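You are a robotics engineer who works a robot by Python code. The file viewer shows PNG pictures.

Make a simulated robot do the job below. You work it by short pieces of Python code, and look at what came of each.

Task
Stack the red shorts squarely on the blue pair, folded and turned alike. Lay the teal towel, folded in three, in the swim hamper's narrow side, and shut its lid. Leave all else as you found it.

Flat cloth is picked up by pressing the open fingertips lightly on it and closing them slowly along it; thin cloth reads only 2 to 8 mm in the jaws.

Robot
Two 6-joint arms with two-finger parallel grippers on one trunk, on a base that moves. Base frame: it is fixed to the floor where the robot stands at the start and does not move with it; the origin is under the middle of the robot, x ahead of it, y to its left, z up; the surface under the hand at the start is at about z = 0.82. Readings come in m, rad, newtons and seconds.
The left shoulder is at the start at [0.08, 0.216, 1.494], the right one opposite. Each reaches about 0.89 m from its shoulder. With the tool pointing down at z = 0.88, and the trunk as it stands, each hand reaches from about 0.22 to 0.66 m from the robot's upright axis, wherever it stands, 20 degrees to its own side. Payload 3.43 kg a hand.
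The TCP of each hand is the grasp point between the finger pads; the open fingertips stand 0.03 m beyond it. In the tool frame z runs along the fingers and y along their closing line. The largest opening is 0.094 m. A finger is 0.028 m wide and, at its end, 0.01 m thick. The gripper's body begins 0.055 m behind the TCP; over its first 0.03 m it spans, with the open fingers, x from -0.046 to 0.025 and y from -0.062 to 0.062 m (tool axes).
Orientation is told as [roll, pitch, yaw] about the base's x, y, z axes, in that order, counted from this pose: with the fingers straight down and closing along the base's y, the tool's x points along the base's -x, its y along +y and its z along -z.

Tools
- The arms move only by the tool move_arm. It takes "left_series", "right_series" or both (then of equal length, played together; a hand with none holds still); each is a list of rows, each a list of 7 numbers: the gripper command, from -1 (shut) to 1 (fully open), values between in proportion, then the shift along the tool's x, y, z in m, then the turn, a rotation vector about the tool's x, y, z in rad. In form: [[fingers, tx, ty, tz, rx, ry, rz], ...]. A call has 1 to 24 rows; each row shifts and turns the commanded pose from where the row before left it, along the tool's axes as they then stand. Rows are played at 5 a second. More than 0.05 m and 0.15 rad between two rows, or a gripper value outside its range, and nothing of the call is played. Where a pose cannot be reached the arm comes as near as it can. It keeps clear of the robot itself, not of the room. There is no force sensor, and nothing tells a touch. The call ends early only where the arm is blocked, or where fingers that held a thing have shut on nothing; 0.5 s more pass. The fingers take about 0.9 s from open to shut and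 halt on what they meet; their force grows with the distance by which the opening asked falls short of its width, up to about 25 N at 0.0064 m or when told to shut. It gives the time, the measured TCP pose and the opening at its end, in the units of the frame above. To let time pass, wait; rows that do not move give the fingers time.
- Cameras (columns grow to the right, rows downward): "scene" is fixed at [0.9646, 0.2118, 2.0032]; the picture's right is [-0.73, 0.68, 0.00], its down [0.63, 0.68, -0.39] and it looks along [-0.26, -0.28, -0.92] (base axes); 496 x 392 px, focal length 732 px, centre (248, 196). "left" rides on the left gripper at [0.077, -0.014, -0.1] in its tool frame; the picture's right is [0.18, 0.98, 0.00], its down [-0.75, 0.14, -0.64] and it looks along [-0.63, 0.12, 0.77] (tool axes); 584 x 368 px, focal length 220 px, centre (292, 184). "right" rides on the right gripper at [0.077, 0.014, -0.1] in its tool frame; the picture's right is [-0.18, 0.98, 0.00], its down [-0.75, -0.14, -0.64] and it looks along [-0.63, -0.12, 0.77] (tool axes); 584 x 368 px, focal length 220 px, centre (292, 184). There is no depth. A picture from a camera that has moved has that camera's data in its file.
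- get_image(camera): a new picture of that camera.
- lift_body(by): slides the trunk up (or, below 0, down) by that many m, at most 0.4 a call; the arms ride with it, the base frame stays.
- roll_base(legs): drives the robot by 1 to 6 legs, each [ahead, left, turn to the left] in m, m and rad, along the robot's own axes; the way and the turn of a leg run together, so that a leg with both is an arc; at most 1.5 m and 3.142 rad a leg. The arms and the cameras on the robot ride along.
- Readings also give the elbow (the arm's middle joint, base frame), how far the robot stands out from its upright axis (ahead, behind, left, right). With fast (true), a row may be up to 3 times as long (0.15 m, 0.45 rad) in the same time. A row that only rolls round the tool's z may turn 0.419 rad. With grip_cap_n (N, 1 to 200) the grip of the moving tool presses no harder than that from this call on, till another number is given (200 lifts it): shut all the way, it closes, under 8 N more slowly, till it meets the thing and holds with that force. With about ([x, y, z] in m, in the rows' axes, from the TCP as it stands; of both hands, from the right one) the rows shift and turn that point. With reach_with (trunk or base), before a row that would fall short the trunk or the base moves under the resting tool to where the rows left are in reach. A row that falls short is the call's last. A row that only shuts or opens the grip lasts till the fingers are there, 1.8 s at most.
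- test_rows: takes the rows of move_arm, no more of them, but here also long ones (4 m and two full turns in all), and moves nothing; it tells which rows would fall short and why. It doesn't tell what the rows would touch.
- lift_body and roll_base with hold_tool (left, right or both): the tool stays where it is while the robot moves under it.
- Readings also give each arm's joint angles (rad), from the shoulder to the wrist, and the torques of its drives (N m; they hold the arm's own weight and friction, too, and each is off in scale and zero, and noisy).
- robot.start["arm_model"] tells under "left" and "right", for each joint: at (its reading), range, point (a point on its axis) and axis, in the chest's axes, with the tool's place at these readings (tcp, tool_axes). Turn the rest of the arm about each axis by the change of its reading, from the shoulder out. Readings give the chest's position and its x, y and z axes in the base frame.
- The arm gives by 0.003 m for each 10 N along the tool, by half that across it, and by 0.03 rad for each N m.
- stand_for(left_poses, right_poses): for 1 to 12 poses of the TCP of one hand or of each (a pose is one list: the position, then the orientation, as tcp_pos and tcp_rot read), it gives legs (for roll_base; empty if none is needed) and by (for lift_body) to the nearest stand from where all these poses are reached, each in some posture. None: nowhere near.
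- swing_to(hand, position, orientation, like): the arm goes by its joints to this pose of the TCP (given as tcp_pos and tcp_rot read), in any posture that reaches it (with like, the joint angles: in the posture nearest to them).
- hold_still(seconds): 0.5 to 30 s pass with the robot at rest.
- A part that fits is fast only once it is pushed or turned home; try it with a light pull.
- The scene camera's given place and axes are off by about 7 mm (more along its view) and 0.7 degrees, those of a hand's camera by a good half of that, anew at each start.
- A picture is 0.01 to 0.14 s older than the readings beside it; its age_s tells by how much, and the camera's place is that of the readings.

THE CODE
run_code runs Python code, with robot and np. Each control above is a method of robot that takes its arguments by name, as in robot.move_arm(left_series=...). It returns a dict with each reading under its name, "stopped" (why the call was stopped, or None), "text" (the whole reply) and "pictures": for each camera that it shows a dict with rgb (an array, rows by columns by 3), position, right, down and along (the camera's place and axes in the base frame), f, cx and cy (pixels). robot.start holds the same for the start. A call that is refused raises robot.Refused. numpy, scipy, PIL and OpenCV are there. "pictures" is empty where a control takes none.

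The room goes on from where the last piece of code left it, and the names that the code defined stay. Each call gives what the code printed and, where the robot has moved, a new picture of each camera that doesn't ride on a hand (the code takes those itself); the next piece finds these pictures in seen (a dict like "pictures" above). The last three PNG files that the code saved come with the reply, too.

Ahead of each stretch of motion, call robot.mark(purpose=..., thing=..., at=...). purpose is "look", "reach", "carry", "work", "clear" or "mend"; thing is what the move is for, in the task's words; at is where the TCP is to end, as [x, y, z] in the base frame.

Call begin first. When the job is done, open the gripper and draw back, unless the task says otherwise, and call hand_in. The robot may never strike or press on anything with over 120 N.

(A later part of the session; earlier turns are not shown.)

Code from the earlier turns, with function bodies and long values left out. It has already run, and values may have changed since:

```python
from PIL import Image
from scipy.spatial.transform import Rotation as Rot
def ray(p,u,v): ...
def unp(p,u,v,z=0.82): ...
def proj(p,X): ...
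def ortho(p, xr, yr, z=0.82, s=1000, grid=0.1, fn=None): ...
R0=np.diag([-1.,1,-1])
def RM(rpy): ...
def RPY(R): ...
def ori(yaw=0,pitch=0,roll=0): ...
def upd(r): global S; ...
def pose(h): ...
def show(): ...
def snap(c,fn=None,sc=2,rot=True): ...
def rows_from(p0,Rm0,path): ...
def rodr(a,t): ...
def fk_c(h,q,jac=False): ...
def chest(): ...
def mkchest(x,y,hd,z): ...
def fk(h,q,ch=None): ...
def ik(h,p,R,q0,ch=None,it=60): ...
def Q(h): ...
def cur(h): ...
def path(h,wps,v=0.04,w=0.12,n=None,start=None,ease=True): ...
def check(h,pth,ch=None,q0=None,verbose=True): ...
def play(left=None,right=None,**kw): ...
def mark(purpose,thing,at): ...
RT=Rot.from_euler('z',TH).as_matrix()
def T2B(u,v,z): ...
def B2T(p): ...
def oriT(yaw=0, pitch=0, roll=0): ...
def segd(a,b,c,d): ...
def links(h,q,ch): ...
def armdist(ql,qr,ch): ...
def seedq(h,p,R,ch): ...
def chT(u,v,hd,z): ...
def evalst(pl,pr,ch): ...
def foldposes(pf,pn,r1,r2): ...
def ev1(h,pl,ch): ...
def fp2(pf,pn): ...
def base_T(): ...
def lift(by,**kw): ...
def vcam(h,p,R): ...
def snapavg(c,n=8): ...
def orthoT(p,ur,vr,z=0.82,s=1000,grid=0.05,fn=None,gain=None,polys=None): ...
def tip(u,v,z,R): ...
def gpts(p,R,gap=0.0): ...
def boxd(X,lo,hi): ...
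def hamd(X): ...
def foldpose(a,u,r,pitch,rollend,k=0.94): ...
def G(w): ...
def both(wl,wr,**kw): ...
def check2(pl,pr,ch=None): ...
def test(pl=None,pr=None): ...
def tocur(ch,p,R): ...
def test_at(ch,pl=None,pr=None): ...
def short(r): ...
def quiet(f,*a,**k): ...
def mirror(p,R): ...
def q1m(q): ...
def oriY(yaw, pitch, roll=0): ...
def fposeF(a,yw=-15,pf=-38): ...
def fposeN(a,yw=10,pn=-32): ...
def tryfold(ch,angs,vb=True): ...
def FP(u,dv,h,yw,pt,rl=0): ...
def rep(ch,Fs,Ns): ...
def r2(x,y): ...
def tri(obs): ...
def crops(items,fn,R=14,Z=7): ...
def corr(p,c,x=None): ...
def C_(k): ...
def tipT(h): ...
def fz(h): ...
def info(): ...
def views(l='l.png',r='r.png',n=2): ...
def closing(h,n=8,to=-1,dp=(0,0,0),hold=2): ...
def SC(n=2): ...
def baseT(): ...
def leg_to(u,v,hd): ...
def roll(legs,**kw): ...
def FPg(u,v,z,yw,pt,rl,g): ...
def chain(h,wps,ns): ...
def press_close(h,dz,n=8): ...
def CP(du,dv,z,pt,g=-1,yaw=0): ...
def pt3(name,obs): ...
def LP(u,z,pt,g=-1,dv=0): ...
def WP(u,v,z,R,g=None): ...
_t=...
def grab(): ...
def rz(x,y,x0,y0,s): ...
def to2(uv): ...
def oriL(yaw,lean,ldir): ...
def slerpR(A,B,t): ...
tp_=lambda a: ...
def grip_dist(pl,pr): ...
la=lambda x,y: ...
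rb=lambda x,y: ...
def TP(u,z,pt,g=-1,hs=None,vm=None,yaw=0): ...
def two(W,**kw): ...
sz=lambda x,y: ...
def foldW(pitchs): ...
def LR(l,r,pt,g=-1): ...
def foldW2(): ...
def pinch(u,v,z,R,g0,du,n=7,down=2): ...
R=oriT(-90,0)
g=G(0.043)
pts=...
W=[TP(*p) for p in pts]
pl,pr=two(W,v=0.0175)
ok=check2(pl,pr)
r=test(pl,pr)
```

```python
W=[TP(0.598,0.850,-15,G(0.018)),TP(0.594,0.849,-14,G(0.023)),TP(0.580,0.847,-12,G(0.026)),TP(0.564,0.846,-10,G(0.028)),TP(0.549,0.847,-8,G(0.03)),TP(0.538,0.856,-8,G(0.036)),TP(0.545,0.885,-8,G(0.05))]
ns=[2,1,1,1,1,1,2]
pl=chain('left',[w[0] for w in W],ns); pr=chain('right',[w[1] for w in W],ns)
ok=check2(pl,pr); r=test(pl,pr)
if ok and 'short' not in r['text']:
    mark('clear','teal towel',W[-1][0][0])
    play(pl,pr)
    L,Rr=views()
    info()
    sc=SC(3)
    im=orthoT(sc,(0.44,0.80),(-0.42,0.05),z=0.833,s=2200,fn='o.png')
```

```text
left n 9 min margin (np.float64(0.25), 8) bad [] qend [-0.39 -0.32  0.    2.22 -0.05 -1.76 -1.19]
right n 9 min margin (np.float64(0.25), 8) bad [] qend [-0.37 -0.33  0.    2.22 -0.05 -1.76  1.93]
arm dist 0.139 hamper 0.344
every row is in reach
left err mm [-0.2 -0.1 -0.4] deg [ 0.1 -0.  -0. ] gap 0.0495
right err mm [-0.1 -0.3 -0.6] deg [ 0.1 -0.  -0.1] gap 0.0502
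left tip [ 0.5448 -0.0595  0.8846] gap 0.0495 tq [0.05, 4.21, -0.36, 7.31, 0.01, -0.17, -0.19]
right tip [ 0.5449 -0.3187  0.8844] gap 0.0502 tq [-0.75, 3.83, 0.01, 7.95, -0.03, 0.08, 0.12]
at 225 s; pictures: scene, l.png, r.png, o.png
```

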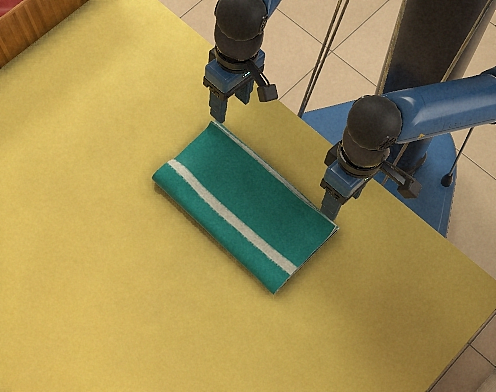

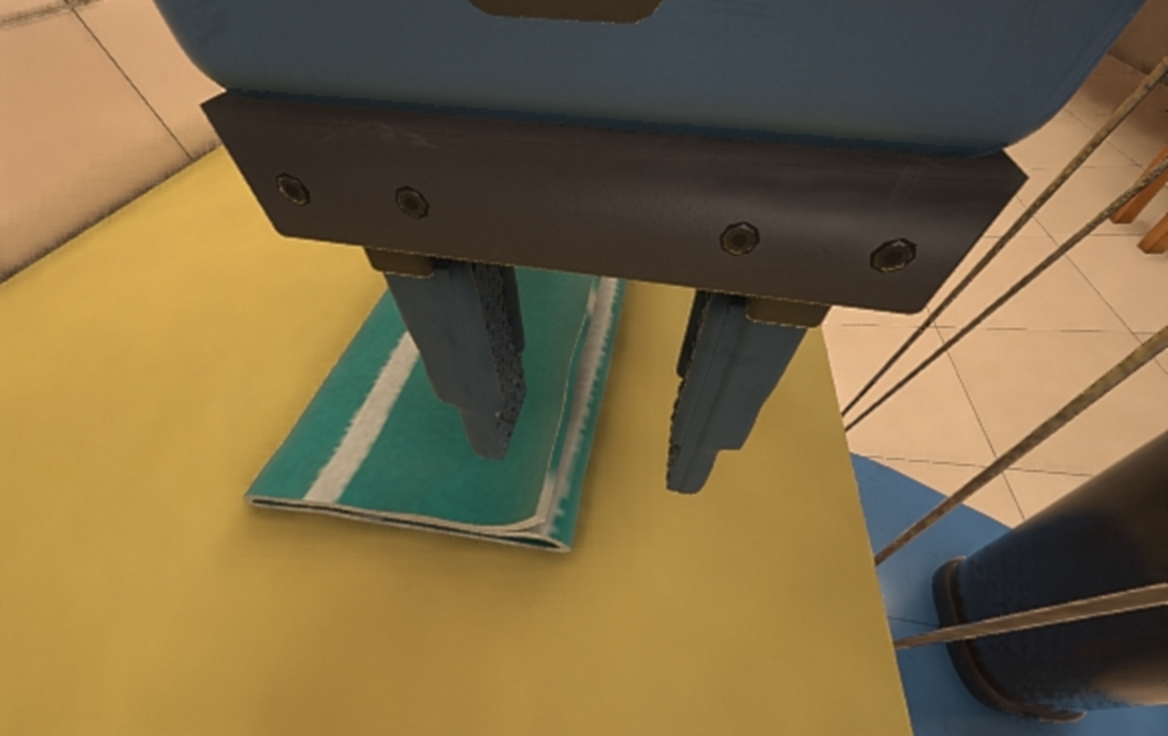

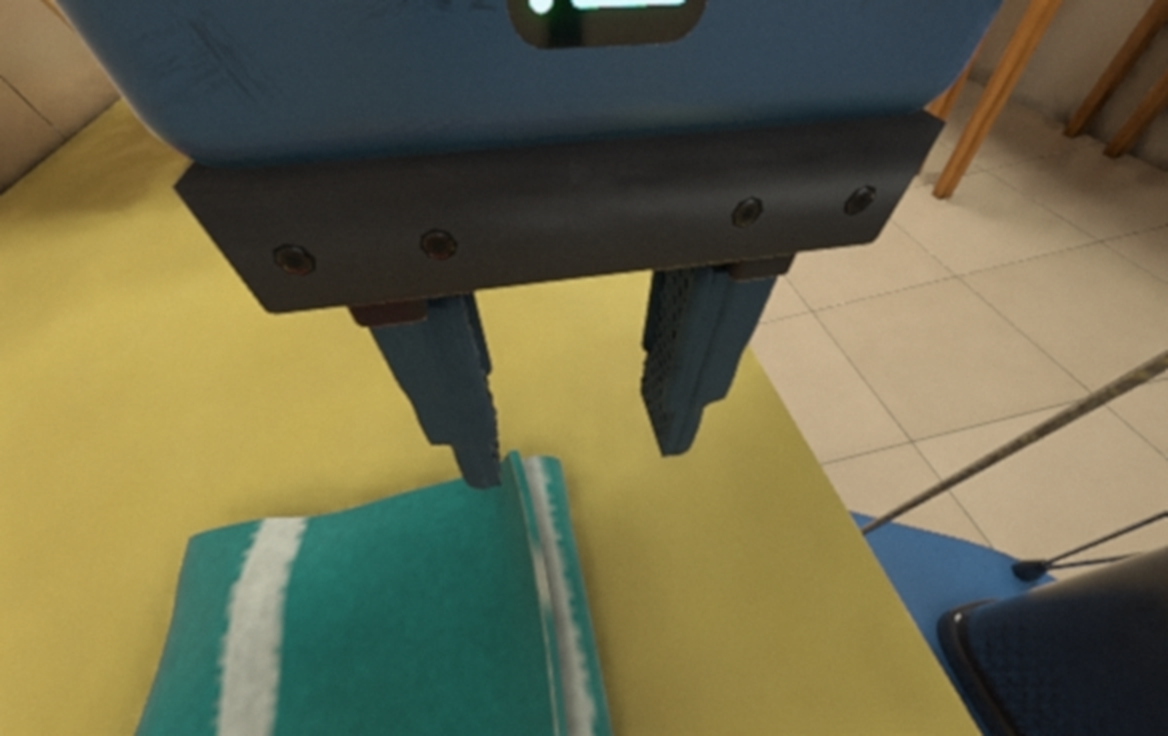

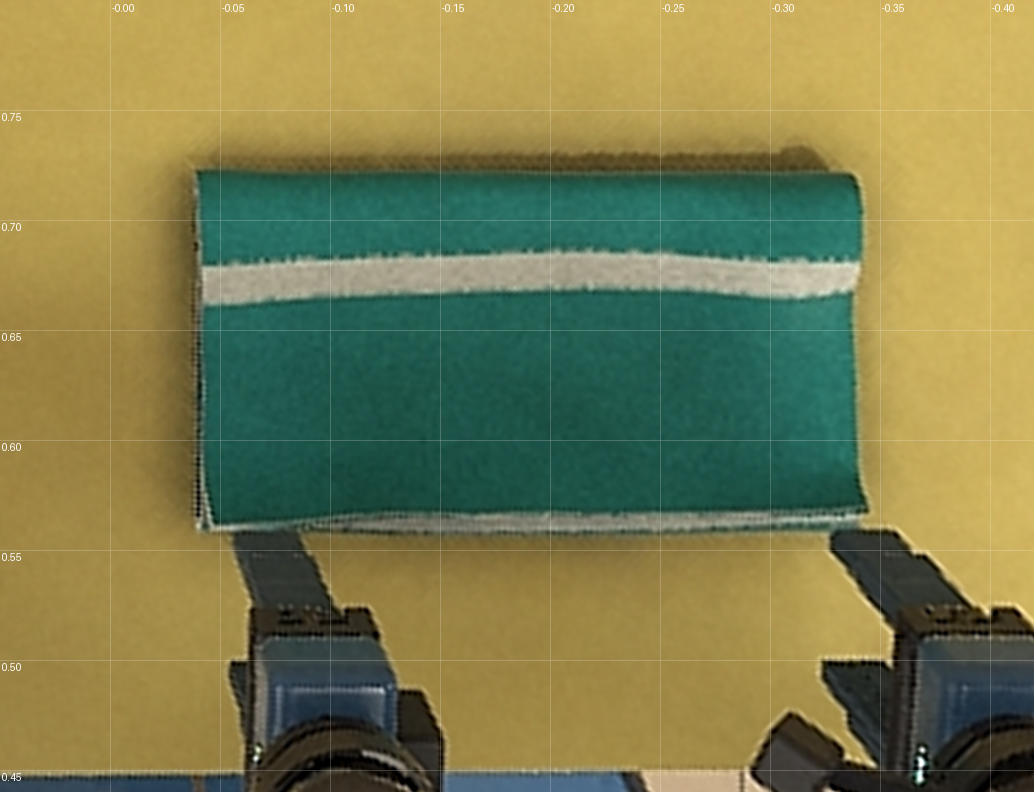

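```python
def Rz(a): return Rot.from_euler('z',a,degrees=True).as_matrix()
def Ry(a): return Rot.from_euler('y',a,degrees=True).as_matrix()
def Rx(a): return Rot.from_euler('x',a,degrees=True).as_matrix()
HP=0.10
def PP(u,v,z,psi,pt,g=-1,side=0,hp=None):
    hp=HP if hp is None else hp
    R=RT@Rz(psi)@Rx(side)@Ry(pt)@Rz(90)@R0
    d=Rz(psi)@np.array([0,hp,0])
    return WP(u+d[0],v+d[1],z,R,g),WP(u-d[0],v-d[1],z,R,g)
def evalW(W,ch):
    a=ev1('left',[w[0] for w in W],ch)
    if a is None: return None
    b=ev1('right',[w[1] for w in W],ch)
    if b is None: return None
    dm=min(armdist(x,y,ch) for x,y in zip(a[1],b[1]))
    q1=min(min(q1m(x) for x in a[1]),min(q1m(x) for x in b[1]))
    return round(float(min(a[0],b[0])),2),round(float(dm),3),round(float(q1),2)
Wp=[PP(0.66,-1.27,1.06,-90,-25),PP(0.66,-1.29,0.99,-90,-25),PP(0.66,-1.285,0.925,-90,-25),PP(0.66,-1.24,0.87,-90,-15),PP(0.66,-1.20,0.832,-90,0),PP(0.66,-1.17,0.90,-90,0)]
res=[]
t0=_t.time()
for bu in (0.12,0.17,0.22):
  for bv in (-0.85,-0.92,-0.99,-1.06):
    for hd in (-25,-35,-45,-55):
      for z in (1.46,1.505):
        r=evalW(Wp,chT(bu,bv,hd,z))
        if r: res.append((bu,bv,hd,z,r))
print(_t.time()-t0)
for x in sorted(res,key=lambda x:-min(x[4][0],x[4][1]*3,x[4][2]))[:25]: print(x)
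```

```text
1.5424036979675293
(0.22, -0.85, -55, 1.505, (0.2, 0.045, 0.28))
(0.17, -0.85, -55, 1.46, (0.16, 0.034, 0.25))
(0.22, -0.85, -55, 1.46, (0.09, 0.043, 0.28))
(0.22, -0.92, -55, 1.505, (0.13, 0.03, 0.14))
(0.22, -0.92, -45, 1.505, (0.07, 0.036, 0.29))
(0.17, -0.92, -55, 1.46, (0.09, 0.02, 0.12))
(0.17, -0.99, -45, 1.505, (0.06, 0.011, 0.13))
(0.22, -0.85, -45, 1.46, (0.03, 0.047, 0.44))
(0.17, -0.92, -45, 1.46, (0.01, 0.025, 0.27))
(0.22, -0.92, -55, 1.46, (0.01, 0.03, 0.14))
(0.22, -0.99, -45, 1.505, (0.0, 0.02, 0.13))
(0.12, -0.99, -45, 1.46, (0.04, -0.001, 0.12))
(0.17, -0.99, -55, 1.46, (0.03, 0.0, -0.01))
(0.17, -0.99, -55, 1.505, (0.14, 0.001, -0.01))
(0.22, -0.99, -55, 1.505, (0.06, 0.012, -0.01))
(0.17, -0.99, -35, 1.505, (-0.02, 0.018, 0.27))
(0.17, -1.06, -45, 1.505, (0.02, -0.014, -0.02))
(0.12, -1.06, -45, 1.46, (0.0, -0.024, -0.01))
(0.17, -1.06, -55, 1.505, (0.09, -0.026, -0.15))
(0.22, -1.06, -55, 1.505, (0.01, -0.016, -0.15))
at 225 s; pictures: none, as the robot has not moved
```

```python
sc=SC(4)
Image.fromarray(np.clip(sc['rgb'],0,255).astype(np.uint8)).crop((250,0,496,270)).resize((984,1080),Image.BICUBIC).save('z.png')
L,Rr=views(n=4)
print(robot.start['text'][:3000])
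print(baseT(),chest()[0])
```

```text
time: 0.0
left_tcp_pos: [0.5983, 0.2384, 1.0636]
left_tcp_rot: [0.0, 0.0, 0.0]
left_finger_gap: 0.0941
left_joint angles: [0.044, 0.504, 0.0, 1.417, 0.0, -1.922, -0.044]
left_joint torques: [0.28, 18.81, -0.54, 6.96, 0.11, -0.33, -0.23]
left_elbow: [0.287, 0.225, 1.195]
right_tcp_pos: [0.4548, -0.1975, 1.0238]
right_tcp_rot: [0.0, 0.0, 0.0]
right_finger_gap: 0.0941
right_joint angles: [-0.049, 0.089, 0.0, 1.892, 0.0, -1.981, 0.049]
right_joint torques: [-1.02, 10.75, -0.09, 7.28, 0.08, -0.1, 0.18]
right_elbow: [0.149, -0.212, 1.136]
trunk travel left (down, up): [-0.825, 0.015]
robot x, y, heading: [-0.0012, -0.0029, 0.003]
stands out: [0.64, 0.33, 0.3, 0.3]
chest position: [0.0004, 0.0, 1.4938]
chest axes: [[1.0, 0.0, -0.0002], [0.0, 1.0, 0.0], [0.0002, 0.0, 1.0]]
(np.float64(0.21835325727235122), np.float64(-0.18607894840243053), np.float64(-0.07578911909441105)) [ 0.2284 -0.1736  1.4081]
at 225 s; pictures: z.png, l.png, r.png
```

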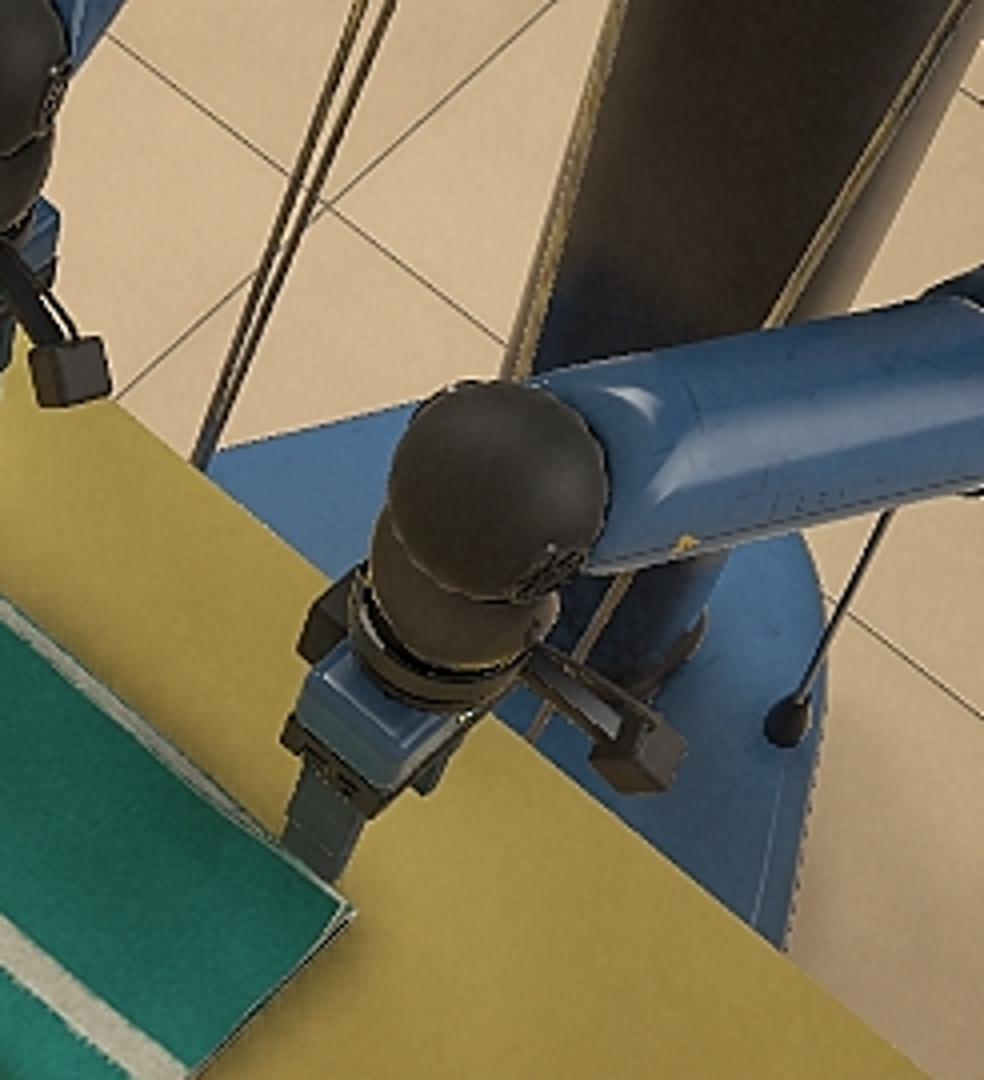

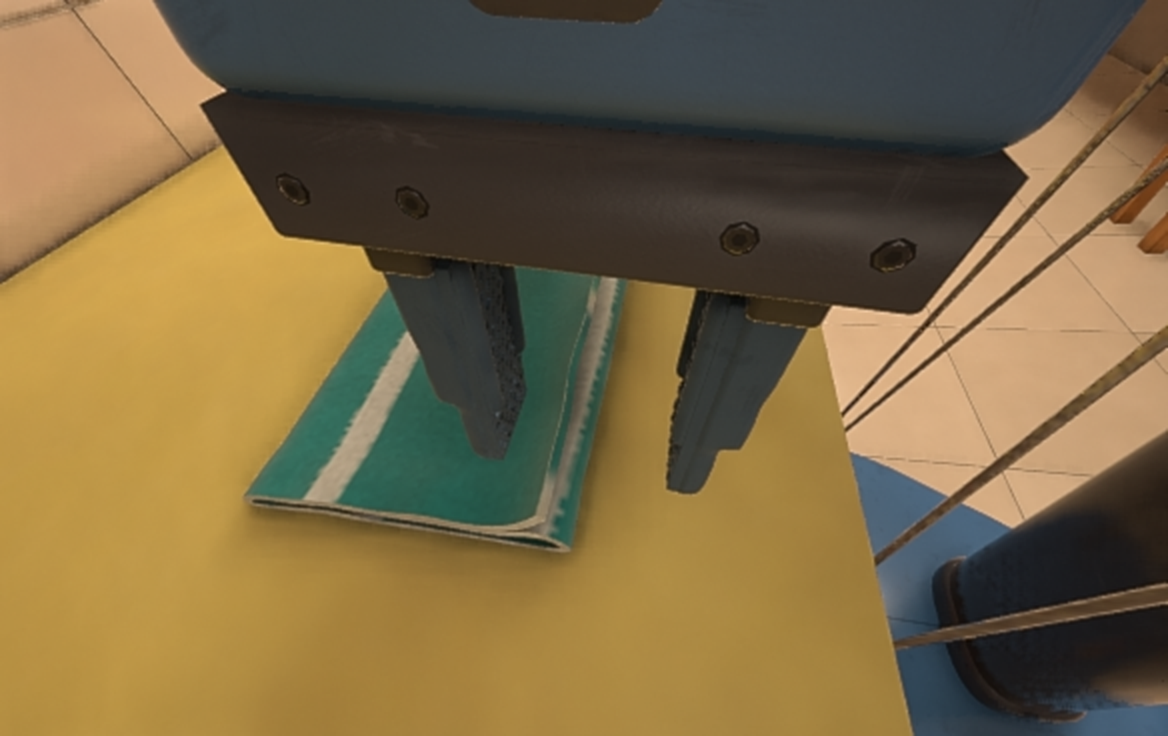

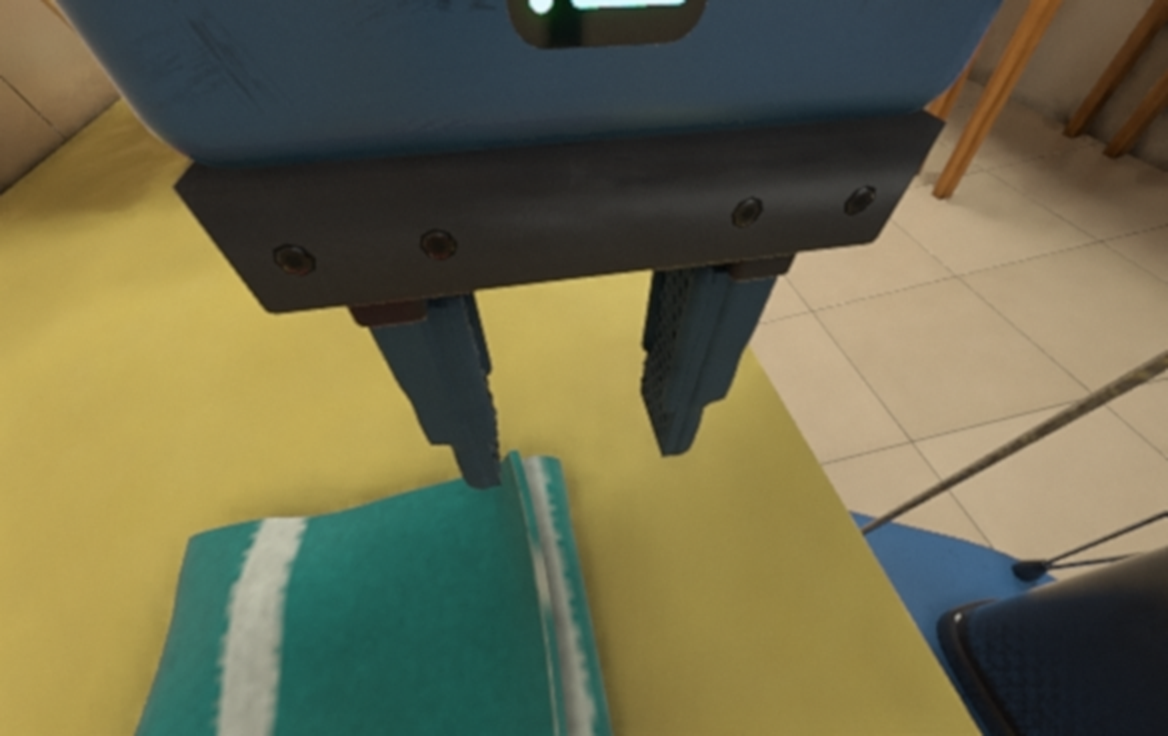

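```python
def pl_(cam,a,b):
    d1=ray(cam,*a); d2=ray(cam,*b)
    if isinstance(d1,tuple): d1=d1[1]; d2=d2[1]
    n=np.cross(d1,d2); n/=np.linalg.norm(n); return n,n@np.array(cam['position'])
zs=lambda x,y:(250+x/4,y/4)
SL={'s1':((200,462),(358,0)),'s2':((207,465),(390,0)),'s3':((512,372),(618,0)),'s4':((535,735),(965,0)),'s5':((800,700),(890,515))}
LL={'l1':((843,413),(1168,55)),'l2':((846,430),(1168,163)),'l3':((876,562),(1168,335)),'l4':((895,645),(1168,595))}
RL={'r1':((862,532),(1168,357)),'r2':((1045,567),(1168,518))}
c,C=chest()
def at(p1,p2,z):
    A=np.array([p1[0],p2[0],[0,0,1]]); X=np.linalg.solve(A,[p1[1],p2[1],z]); return (C.T@(X-c))[:2]
for s,(a,b) in SL.items():
    p1=pl_(sc,zs(*a),zs(*b))
    for cam,D in((L,LL),(Rr,RL)):
        for k,(a2,b2) in D.items():
            p2=pl_(cam,r2(*a2),r2(*b2))
            print(s,k,[np.round(at(p1,p2,z),3).tolist() for z in (0.3,0.8,1.3)])
```

```text
s1 l1 [[0.156, -0.146], [0.076, -0.13], [-0.004, -0.114]]
s1 l2 [[0.159, -0.145], [-0.016, -0.176], [-0.192, -0.207]]
s1 l3 [[-0.412, -0.429], [-0.306, -0.32], [-0.201, -0.212]]
s1 l4 [[1.648, 0.596], [1.593, 0.624], [1.538, 0.653]]
s1 r1 [[0.124, -0.163], [0.077, -0.13], [0.029, -0.097]]
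s1 r2 [[0.365, -0.042], [0.211, -0.063], [0.057, -0.083]]
s2 l1 [[0.153, -0.151], [0.089, -0.113], [0.026, -0.076]]
s2 l2 [[0.154, -0.15], [0.011, -0.148], [-0.131, -0.146]]
s2 l3 [[-0.348, -0.375], [-0.232, -0.257], [-0.116, -0.139]]
s2 l4 [[2.383, 0.846], [2.21, 0.835], [2.037, 0.823]]
s2 r1 [[0.13, -0.161], [0.025, -0.142], [-0.08, -0.123]]
s2 r2 [[0.405, -0.038], [0.2, -0.064], [-0.006, -0.09]]
s3 l1 [[0.425, 0.197], [0.261, 0.107], [0.098, 0.017]]
s3 l2 [[0.569, 0.271], [0.264, 0.108], [-0.041, -0.054]]
s3 l3 [[0.168, 0.066], [0.094, 0.021], [0.02, -0.023]]
s3 l4 [[0.322, 0.144], [0.638, 0.3], [0.955, 0.455]]
s3 r1 [[-0.628, -0.341], [-0.443, -0.253], [-0.258, -0.165]]
s3 r2 [[-0.148, -0.096], [-0.142, -0.1], [-0.137, -0.103]]
s4 l1 [[0.391, 0.154], [0.306, 0.164], [0.221, 0.175]]
s4 l2 [[0.473, 0.174], [0.324, 0.169], [0.174, 0.163]]
s4 l3 [[0.226, 0.115], [0.245, 0.15], [0.264, 0.185]]
s4 l4 [[0.257, 0.122], [0.092, 0.114], [-0.074, 0.105]]
s4 r1 [[476.376, 113.029], [450.972, 107.035], [425.568, 101.041]]
s4 r2 [[-1.066, -0.191], [-1.328, -0.223], [-1.59, -0.255]]
s5 l1 [[0.555, 0.363], [0.413, 0.301], [0.271, 0.239]]
s5 l2 [[0.701, 0.405], [0.47, 0.317], [0.239, 0.229]]
s5 l3 [[0.498, 0.347], [0.426, 0.304], [0.354, 0.262]]
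s5 l4 [[2.982, 1.05], [1.769, 0.685], [0.557, 0.319]]
s5 r1 [[-8.782, -2.279], [-7.323, -1.889], [-5.865, -1.498]]
s5 r2 [[-1.603, -0.247], [-1.503, -0.241], [-1.404, -0.235]]
at 225 s; pictures: none, as the robot has not moved
```

```python
HP=0.104
Wp=[PP(0.66,-1.27,1.06,-90,-25),PP(0.66,-1.29,0.99,-90,-25),PP(0.66,-1.285,0.925,-90,-25),PP(0.66,-1.24,0.87,-90,-15),PP(0.66,-1.20,0.828,-90,0),PP(0.66,-1.17,0.90,-90,0)]
res=[]
for bu in (0.20,0.22,0.235):
  for bv in (-0.78,-0.81,-0.84,-0.87,-0.9):
    for hd in (-45,-50,-55,-60,-65):
      for z in (1.48,1.505):
        r=evalW(Wp,chT(bu,bv,hd,z))
        if r: res.append((bu,bv,hd,z,r))
for x in sorted(res,key=lambda x:-min(x[4][0],x[4][1]*3,x[4][2]))[:14]: print(x)
print([ (round(hamd(gpts(*w[0][:2],0.02)),3),round(hamd(gpts(*w[1][:2],0.02)),3)) for w in Wp])
print(grip_dist([w[0] for w in Wp],[w[1] for w in Wp]))
# pick-up
for z in (1.408,1.505):
  ch=chT(0.218,-0.187,0,z)
  for W in ([PP(0.59,-0.189,0.88,0,0),PP(0.59,-0.189,0.82,0,0)],[PP(0.625,-0.189,0.90,0,-5)],[PP(0.65,-0.189,0.96,0,-20)],[PP(0.65,-0.189,1.06,0,-25)],[PP(0.65,-0.189,1.06,0,-15)],[PP(0.60,-0.189,1.06,0,-25)]):
    print(z,evalW(W,ch))
```

```text
(0.235, -0.81, -60, 1.48, (0.2, 0.057, 0.29))
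(0.22, -0.81, -60, 1.48, (0.22, 0.054, 0.28))
(0.235, -0.81, -65, 1.48, (0.24, 0.054, 0.22))
(0.235, -0.84, -60, 1.505, (0.22, 0.052, 0.24))
(0.235, -0.84, -60, 1.48, (0.16, 0.051, 0.24))
(0.22, -0.84, -55, 1.48, (0.15, 0.051, 0.3))
(0.22, -0.84, -60, 1.505, (0.19, 0.049, 0.23))
(0.235, -0.87, -55, 1.505, (0.16, 0.049, 0.25))
(0.22, -0.84, -60, 1.48, (0.18, 0.048, 0.23))
(0.235, -0.84, -65, 1.48, (0.2, 0.048, 0.16))
(0.22, -0.87, -55, 1.505, (0.17, 0.046, 0.25))
(0.235, -0.87, -60, 1.505, (0.19, 0.046, 0.18))
(0.22, -0.84, -65, 1.48, (0.22, 0.045, 0.15))
(0.2, -0.84, -60, 1.48, (0.21, 0.044, 0.21))
[(np.float64(0.005), np.float64(0.134)), (np.float64(0.005), np.float64(0.072)), (np.float64(0.005), np.float64(0.025)), (np.float64(0.005), np.float64(0.037)), (np.float64(0.005), np.float64(0.013)), (np.float64(0.005), np.float64(0.046))]
[0.053, 0.053, 0.053, 0.053, 0.053, 0.053]
1.408 (0.1, 0.088, 0.67)
1.408 (0.12, 0.088, 0.67)
1.408 (0.2, 0.088, 0.64)
1.408 None
1.408 None
1.408 None
1.505 (0.4, 0.088, 0.67)
1.505 (0.42, 0.088, 0.68)
1.505 (0.52, 0.088, 0.66)
1.505 (0.3, 0.088, 0.63)
1.505 (0.1, 0.088, 0.65)
1.505 (0.2, 0.088, 0.56)
at 225 s; pictures: none, as the robot has not moved
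```

```python
HP=0.10; VP=-0.1895
def PY(u,z,yaw,pt,g,hp):
    R=oriT(yaw,pt,0); return WP(u,VP+hp,z,R,g),WP(u,VP-hp,z,R,g)
W=[PY(0.560,0.888,-30,-7,G(0.06),0.126),PY(0.578,0.882,30,-6,G(0.07),0.116),PY(0.589,0.862,90,-5,G(0.076),HP)]
pl,pr=two(W,v=0.03,w=0.146)
ok=check2(pl,pr); r=test(pl,pr); print(min(grip_dist(pl,pr)))
if ok and 'short' not in r['text']:
    mark('reach','teal towel',PP(0.589,VP,0.826,0,-5)[0][0])
    play(pl,pr)
    L,Rr=views()
    info()
    sc=SC(3)
    im=orthoT(sc,(0.44,0.80),(-0.42,0.05),z=0.833,s=2200,fn='o.png')
```

```text
left n 23 min margin (np.float64(0.2), 15) bad [] qend [-0.41 -0.16  0.    2.01 -0.04 -1.77  1.98]
right n 23 min margin (np.float64(0.2), 14) bad [] qend [-0.39 -0.16  0.    2.01 -0.03 -1.77 -1.19]
arm dist 0.08 hamper 0.317
every row is in reach
0.036
left err mm [-0.9 -0.8 -0.2] deg [0.2 0.  0.1] gap 0.0766
right err mm [-0.9 -0.3 -0.6] deg [-0.1  0.1 -0.1] gap 0.0759
left tip [ 0.5881 -0.0901  0.8618] gap 0.0766 tq [1.01, 8.38, -0.5, 7.1, 0.03, -0.14, -0.22]
right tip [ 0.588  -0.2898  0.8614] gap 0.0759 tq [-0.9, 6.58, -0.01, 7.91, 0.11, 0.19, 0.1]
at 230 s; pictures: scene, l.png, r.png, o.png
```

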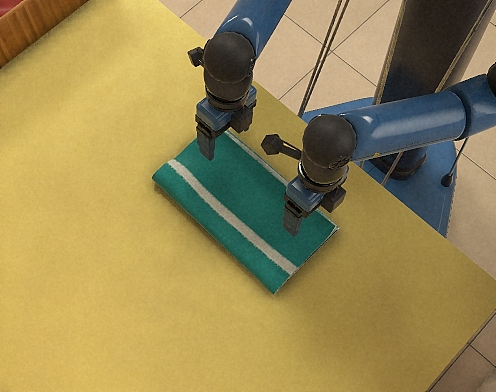

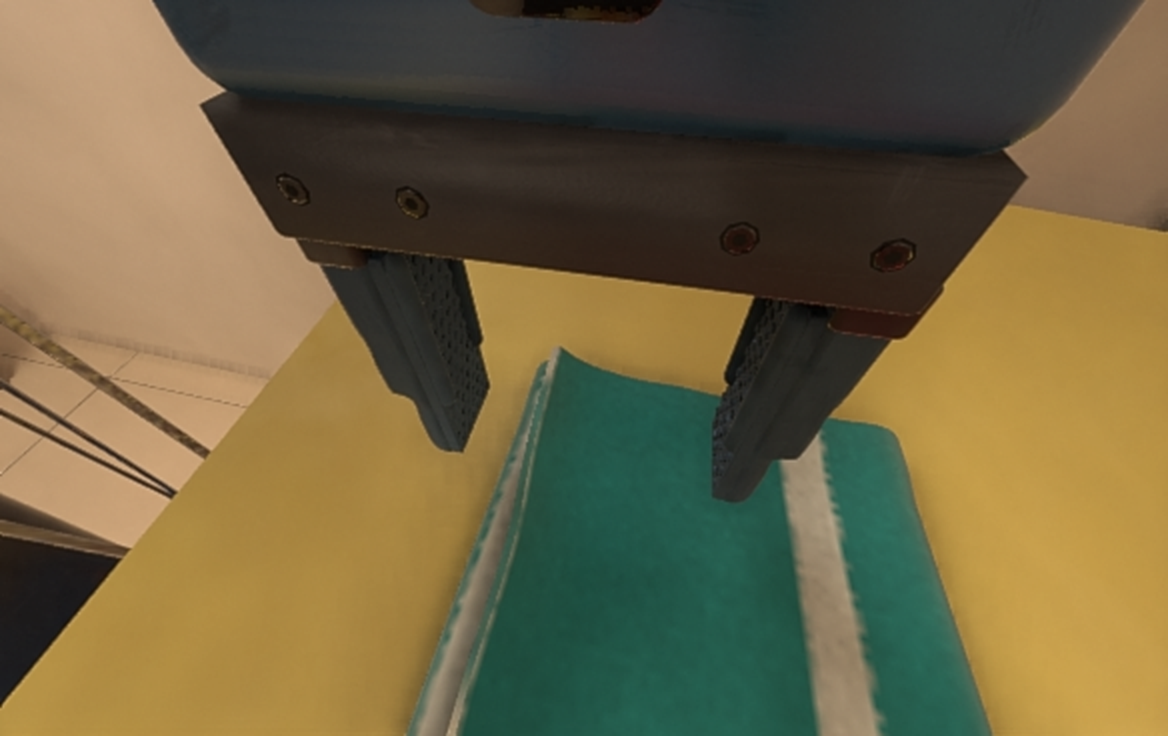

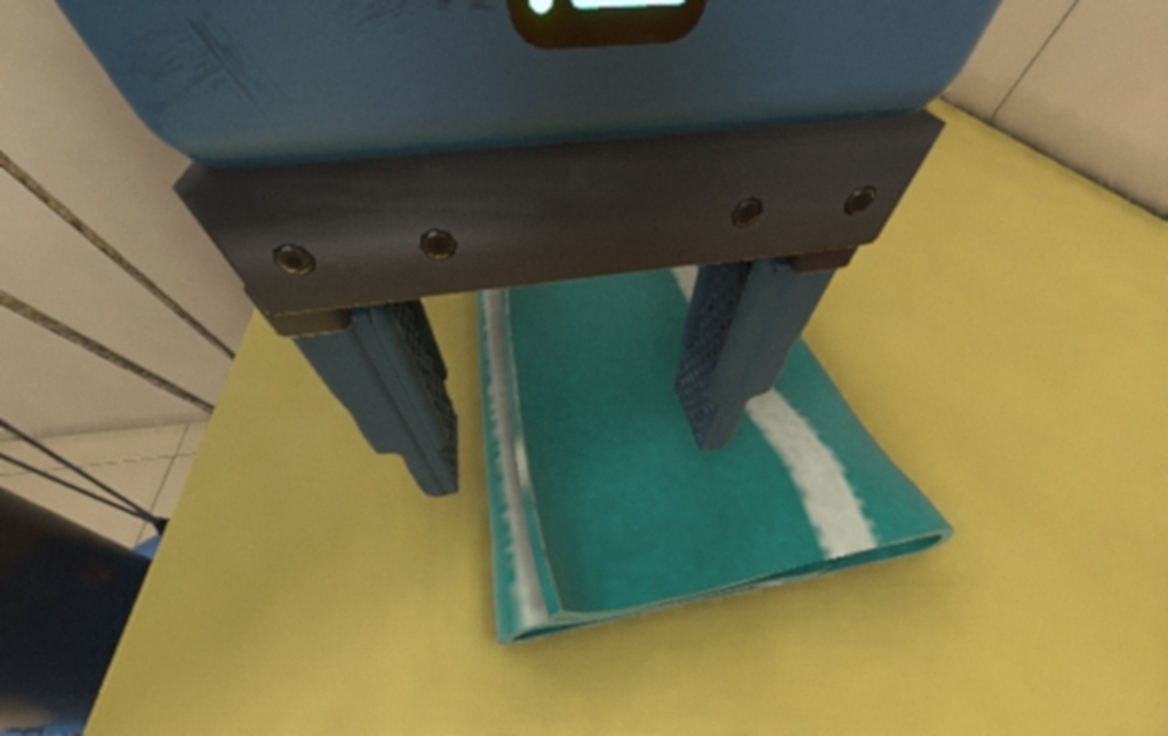

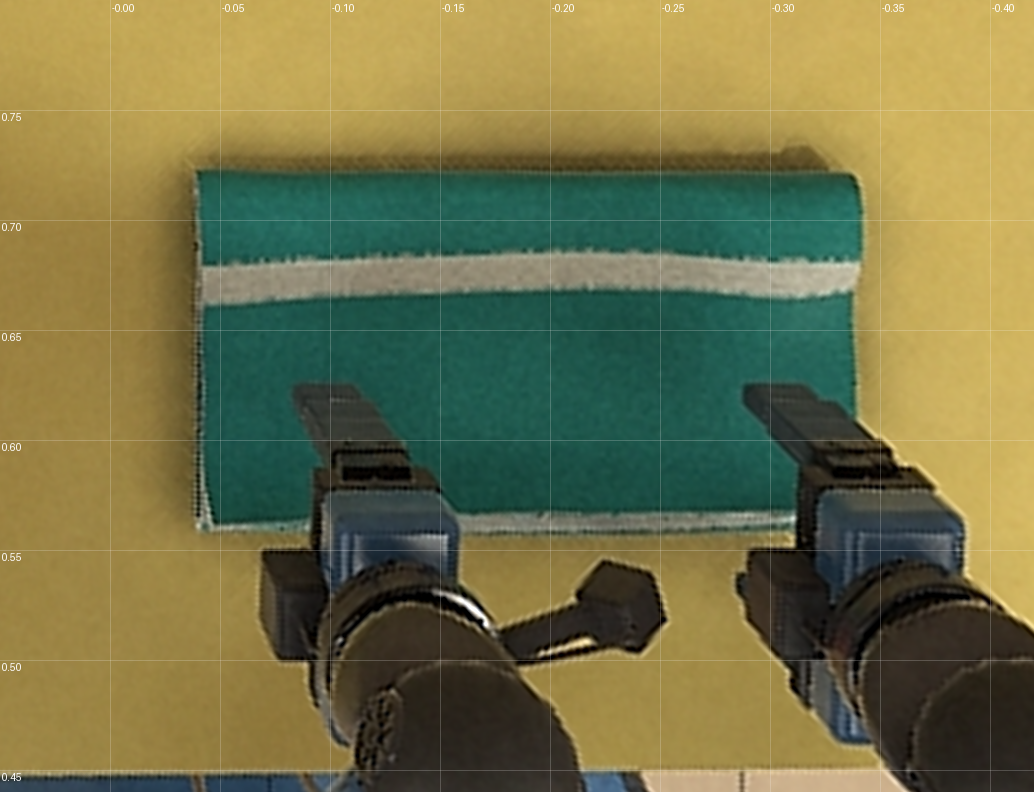

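```python
w0=0.076; u0=0.589
Wd=[PP(u0,VP,0.8255,0,-5,G(w0))]
pl=path('left',[Wd[0][0]],n=4); pr=path('right',[Wd[0][1]],n=4)
n=10
for i in range(1,n+4):
    wg=max(0,w0*(1-i/n)); wa=max(0.018,w0*(1-(i-1)/n))
    f=(w0-wa)/(w0-0.018)
    a,b=PP(u0+(w0-wa)/2,VP,0.8255,0,-5-5*f,G(wg)); pl.append(a); pr.append(b)
ok=check2(pl,pr); r=test(pl,pr)
if ok and 'short' not in r['text']:
    play(pl,pr)
    L,Rr=views()
    info()
    sc=SC(3)
    im=orthoT(sc,(0.44,0.80),(-0.42,0.05),z=0.833,s=2200,fn='o.png')
```

```text
left n 17 min margin (np.float64(0.26), 0) bad [] qend [-0.4  -0.14  0.    1.87 -0.07 -1.57  1.97]
right n 17 min margin (np.float64(0.26), 0) bad [] qend [-0.38 -0.15  0.    1.88 -0.06 -1.56 -1.19]
arm dist 0.08 hamper 0.328
every row is in reach
left err mm [-1.4 -0.6  1.8] deg [-0.1 -0.3  0. ] gap 0.0132
right err mm [-2.1  0.2  2.2] deg [ 0.1  0.1 -0.2] gap 0.0125
left tip [ 0.6167 -0.0901  0.8273] gap 0.0132 tq [1.11, 6.8, -0.55, 5.71, -0.34, -0.14, -0.16]
right tip [ 0.6159 -0.2891  0.8276] gap 0.0125 tq [-0.73, 5.78, -0.18, 6.03, -0.55, 0.33, 0.17]
at 239 s; pictures: scene, l.png, r.png, o.png
```

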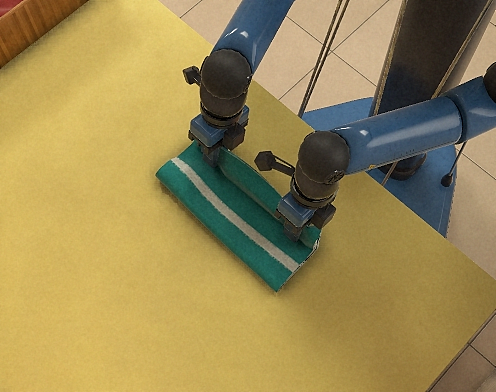

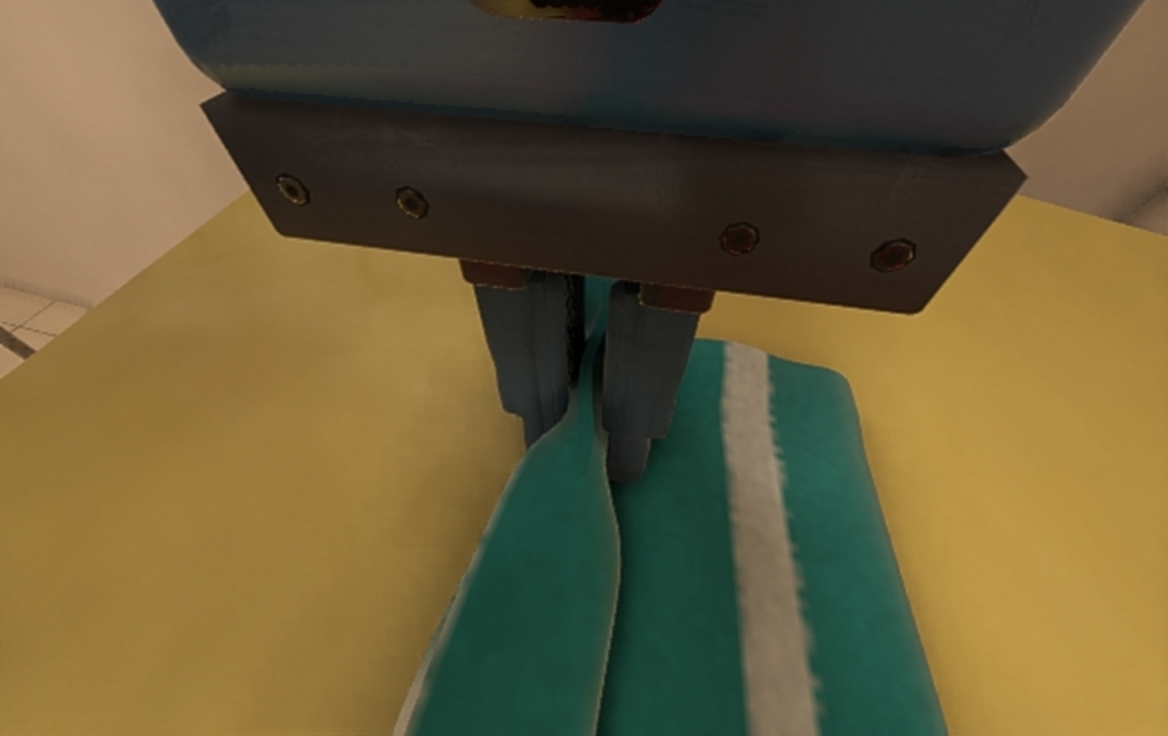

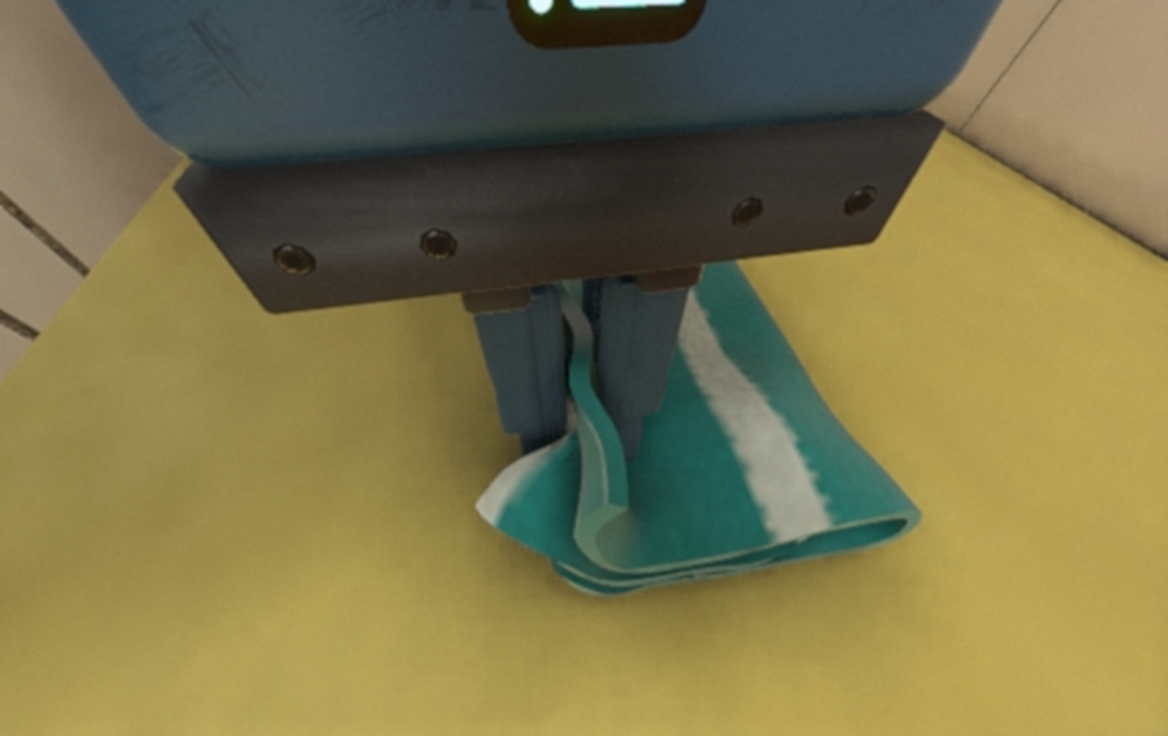

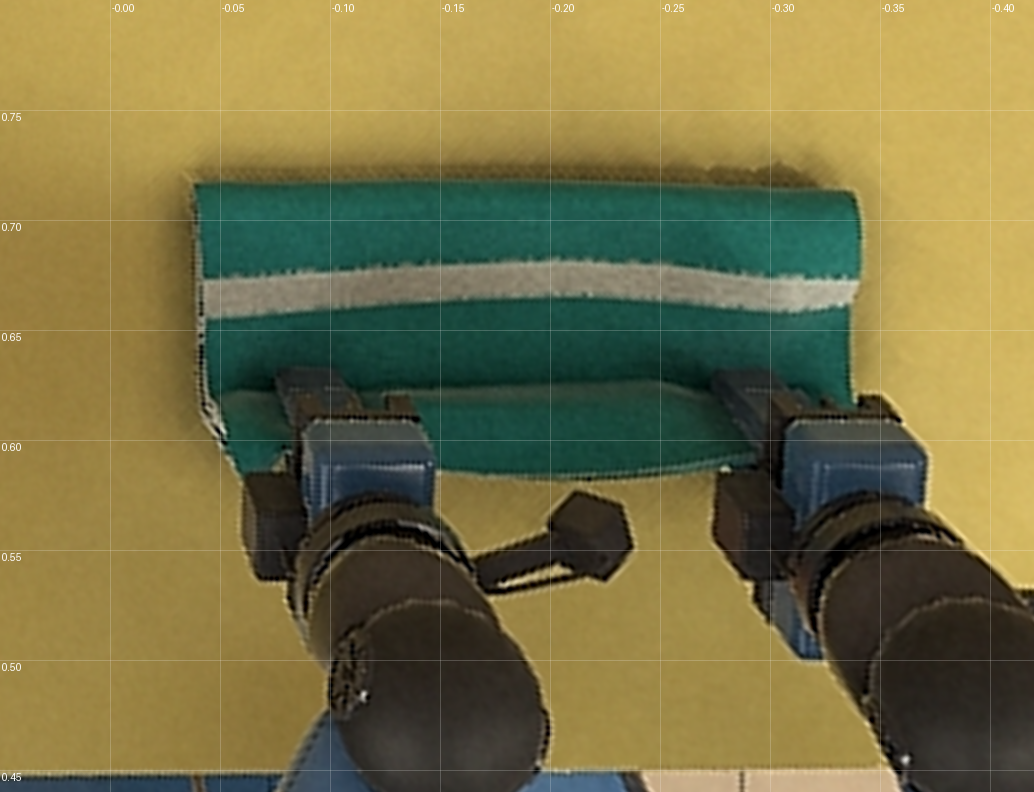

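```python
for h,f in(('left','l.png'),('right','r.png')):
    p=snapavg(h,5); a=p['rgb'][::-1,::-1].astype(float); a=np.clip(255*(a/255)**0.7*1.15,0,255).astype(np.uint8)
    Image.fromarray(a).crop((200,120,420,330)).resize((1100,1050),Image.BICUBIC).save(f)
sc=SC(5); a=np.clip(255*(sc['rgb']/255.)**0.7*1.1,0,255).astype(np.uint8)
Image.fromarray(a).crop((145,115,345,305)).resize((1200,1140),Image.BICUBIC).save('z.png')
```

```text
at 239 s; pictures: l.png, r.png, z.png
```

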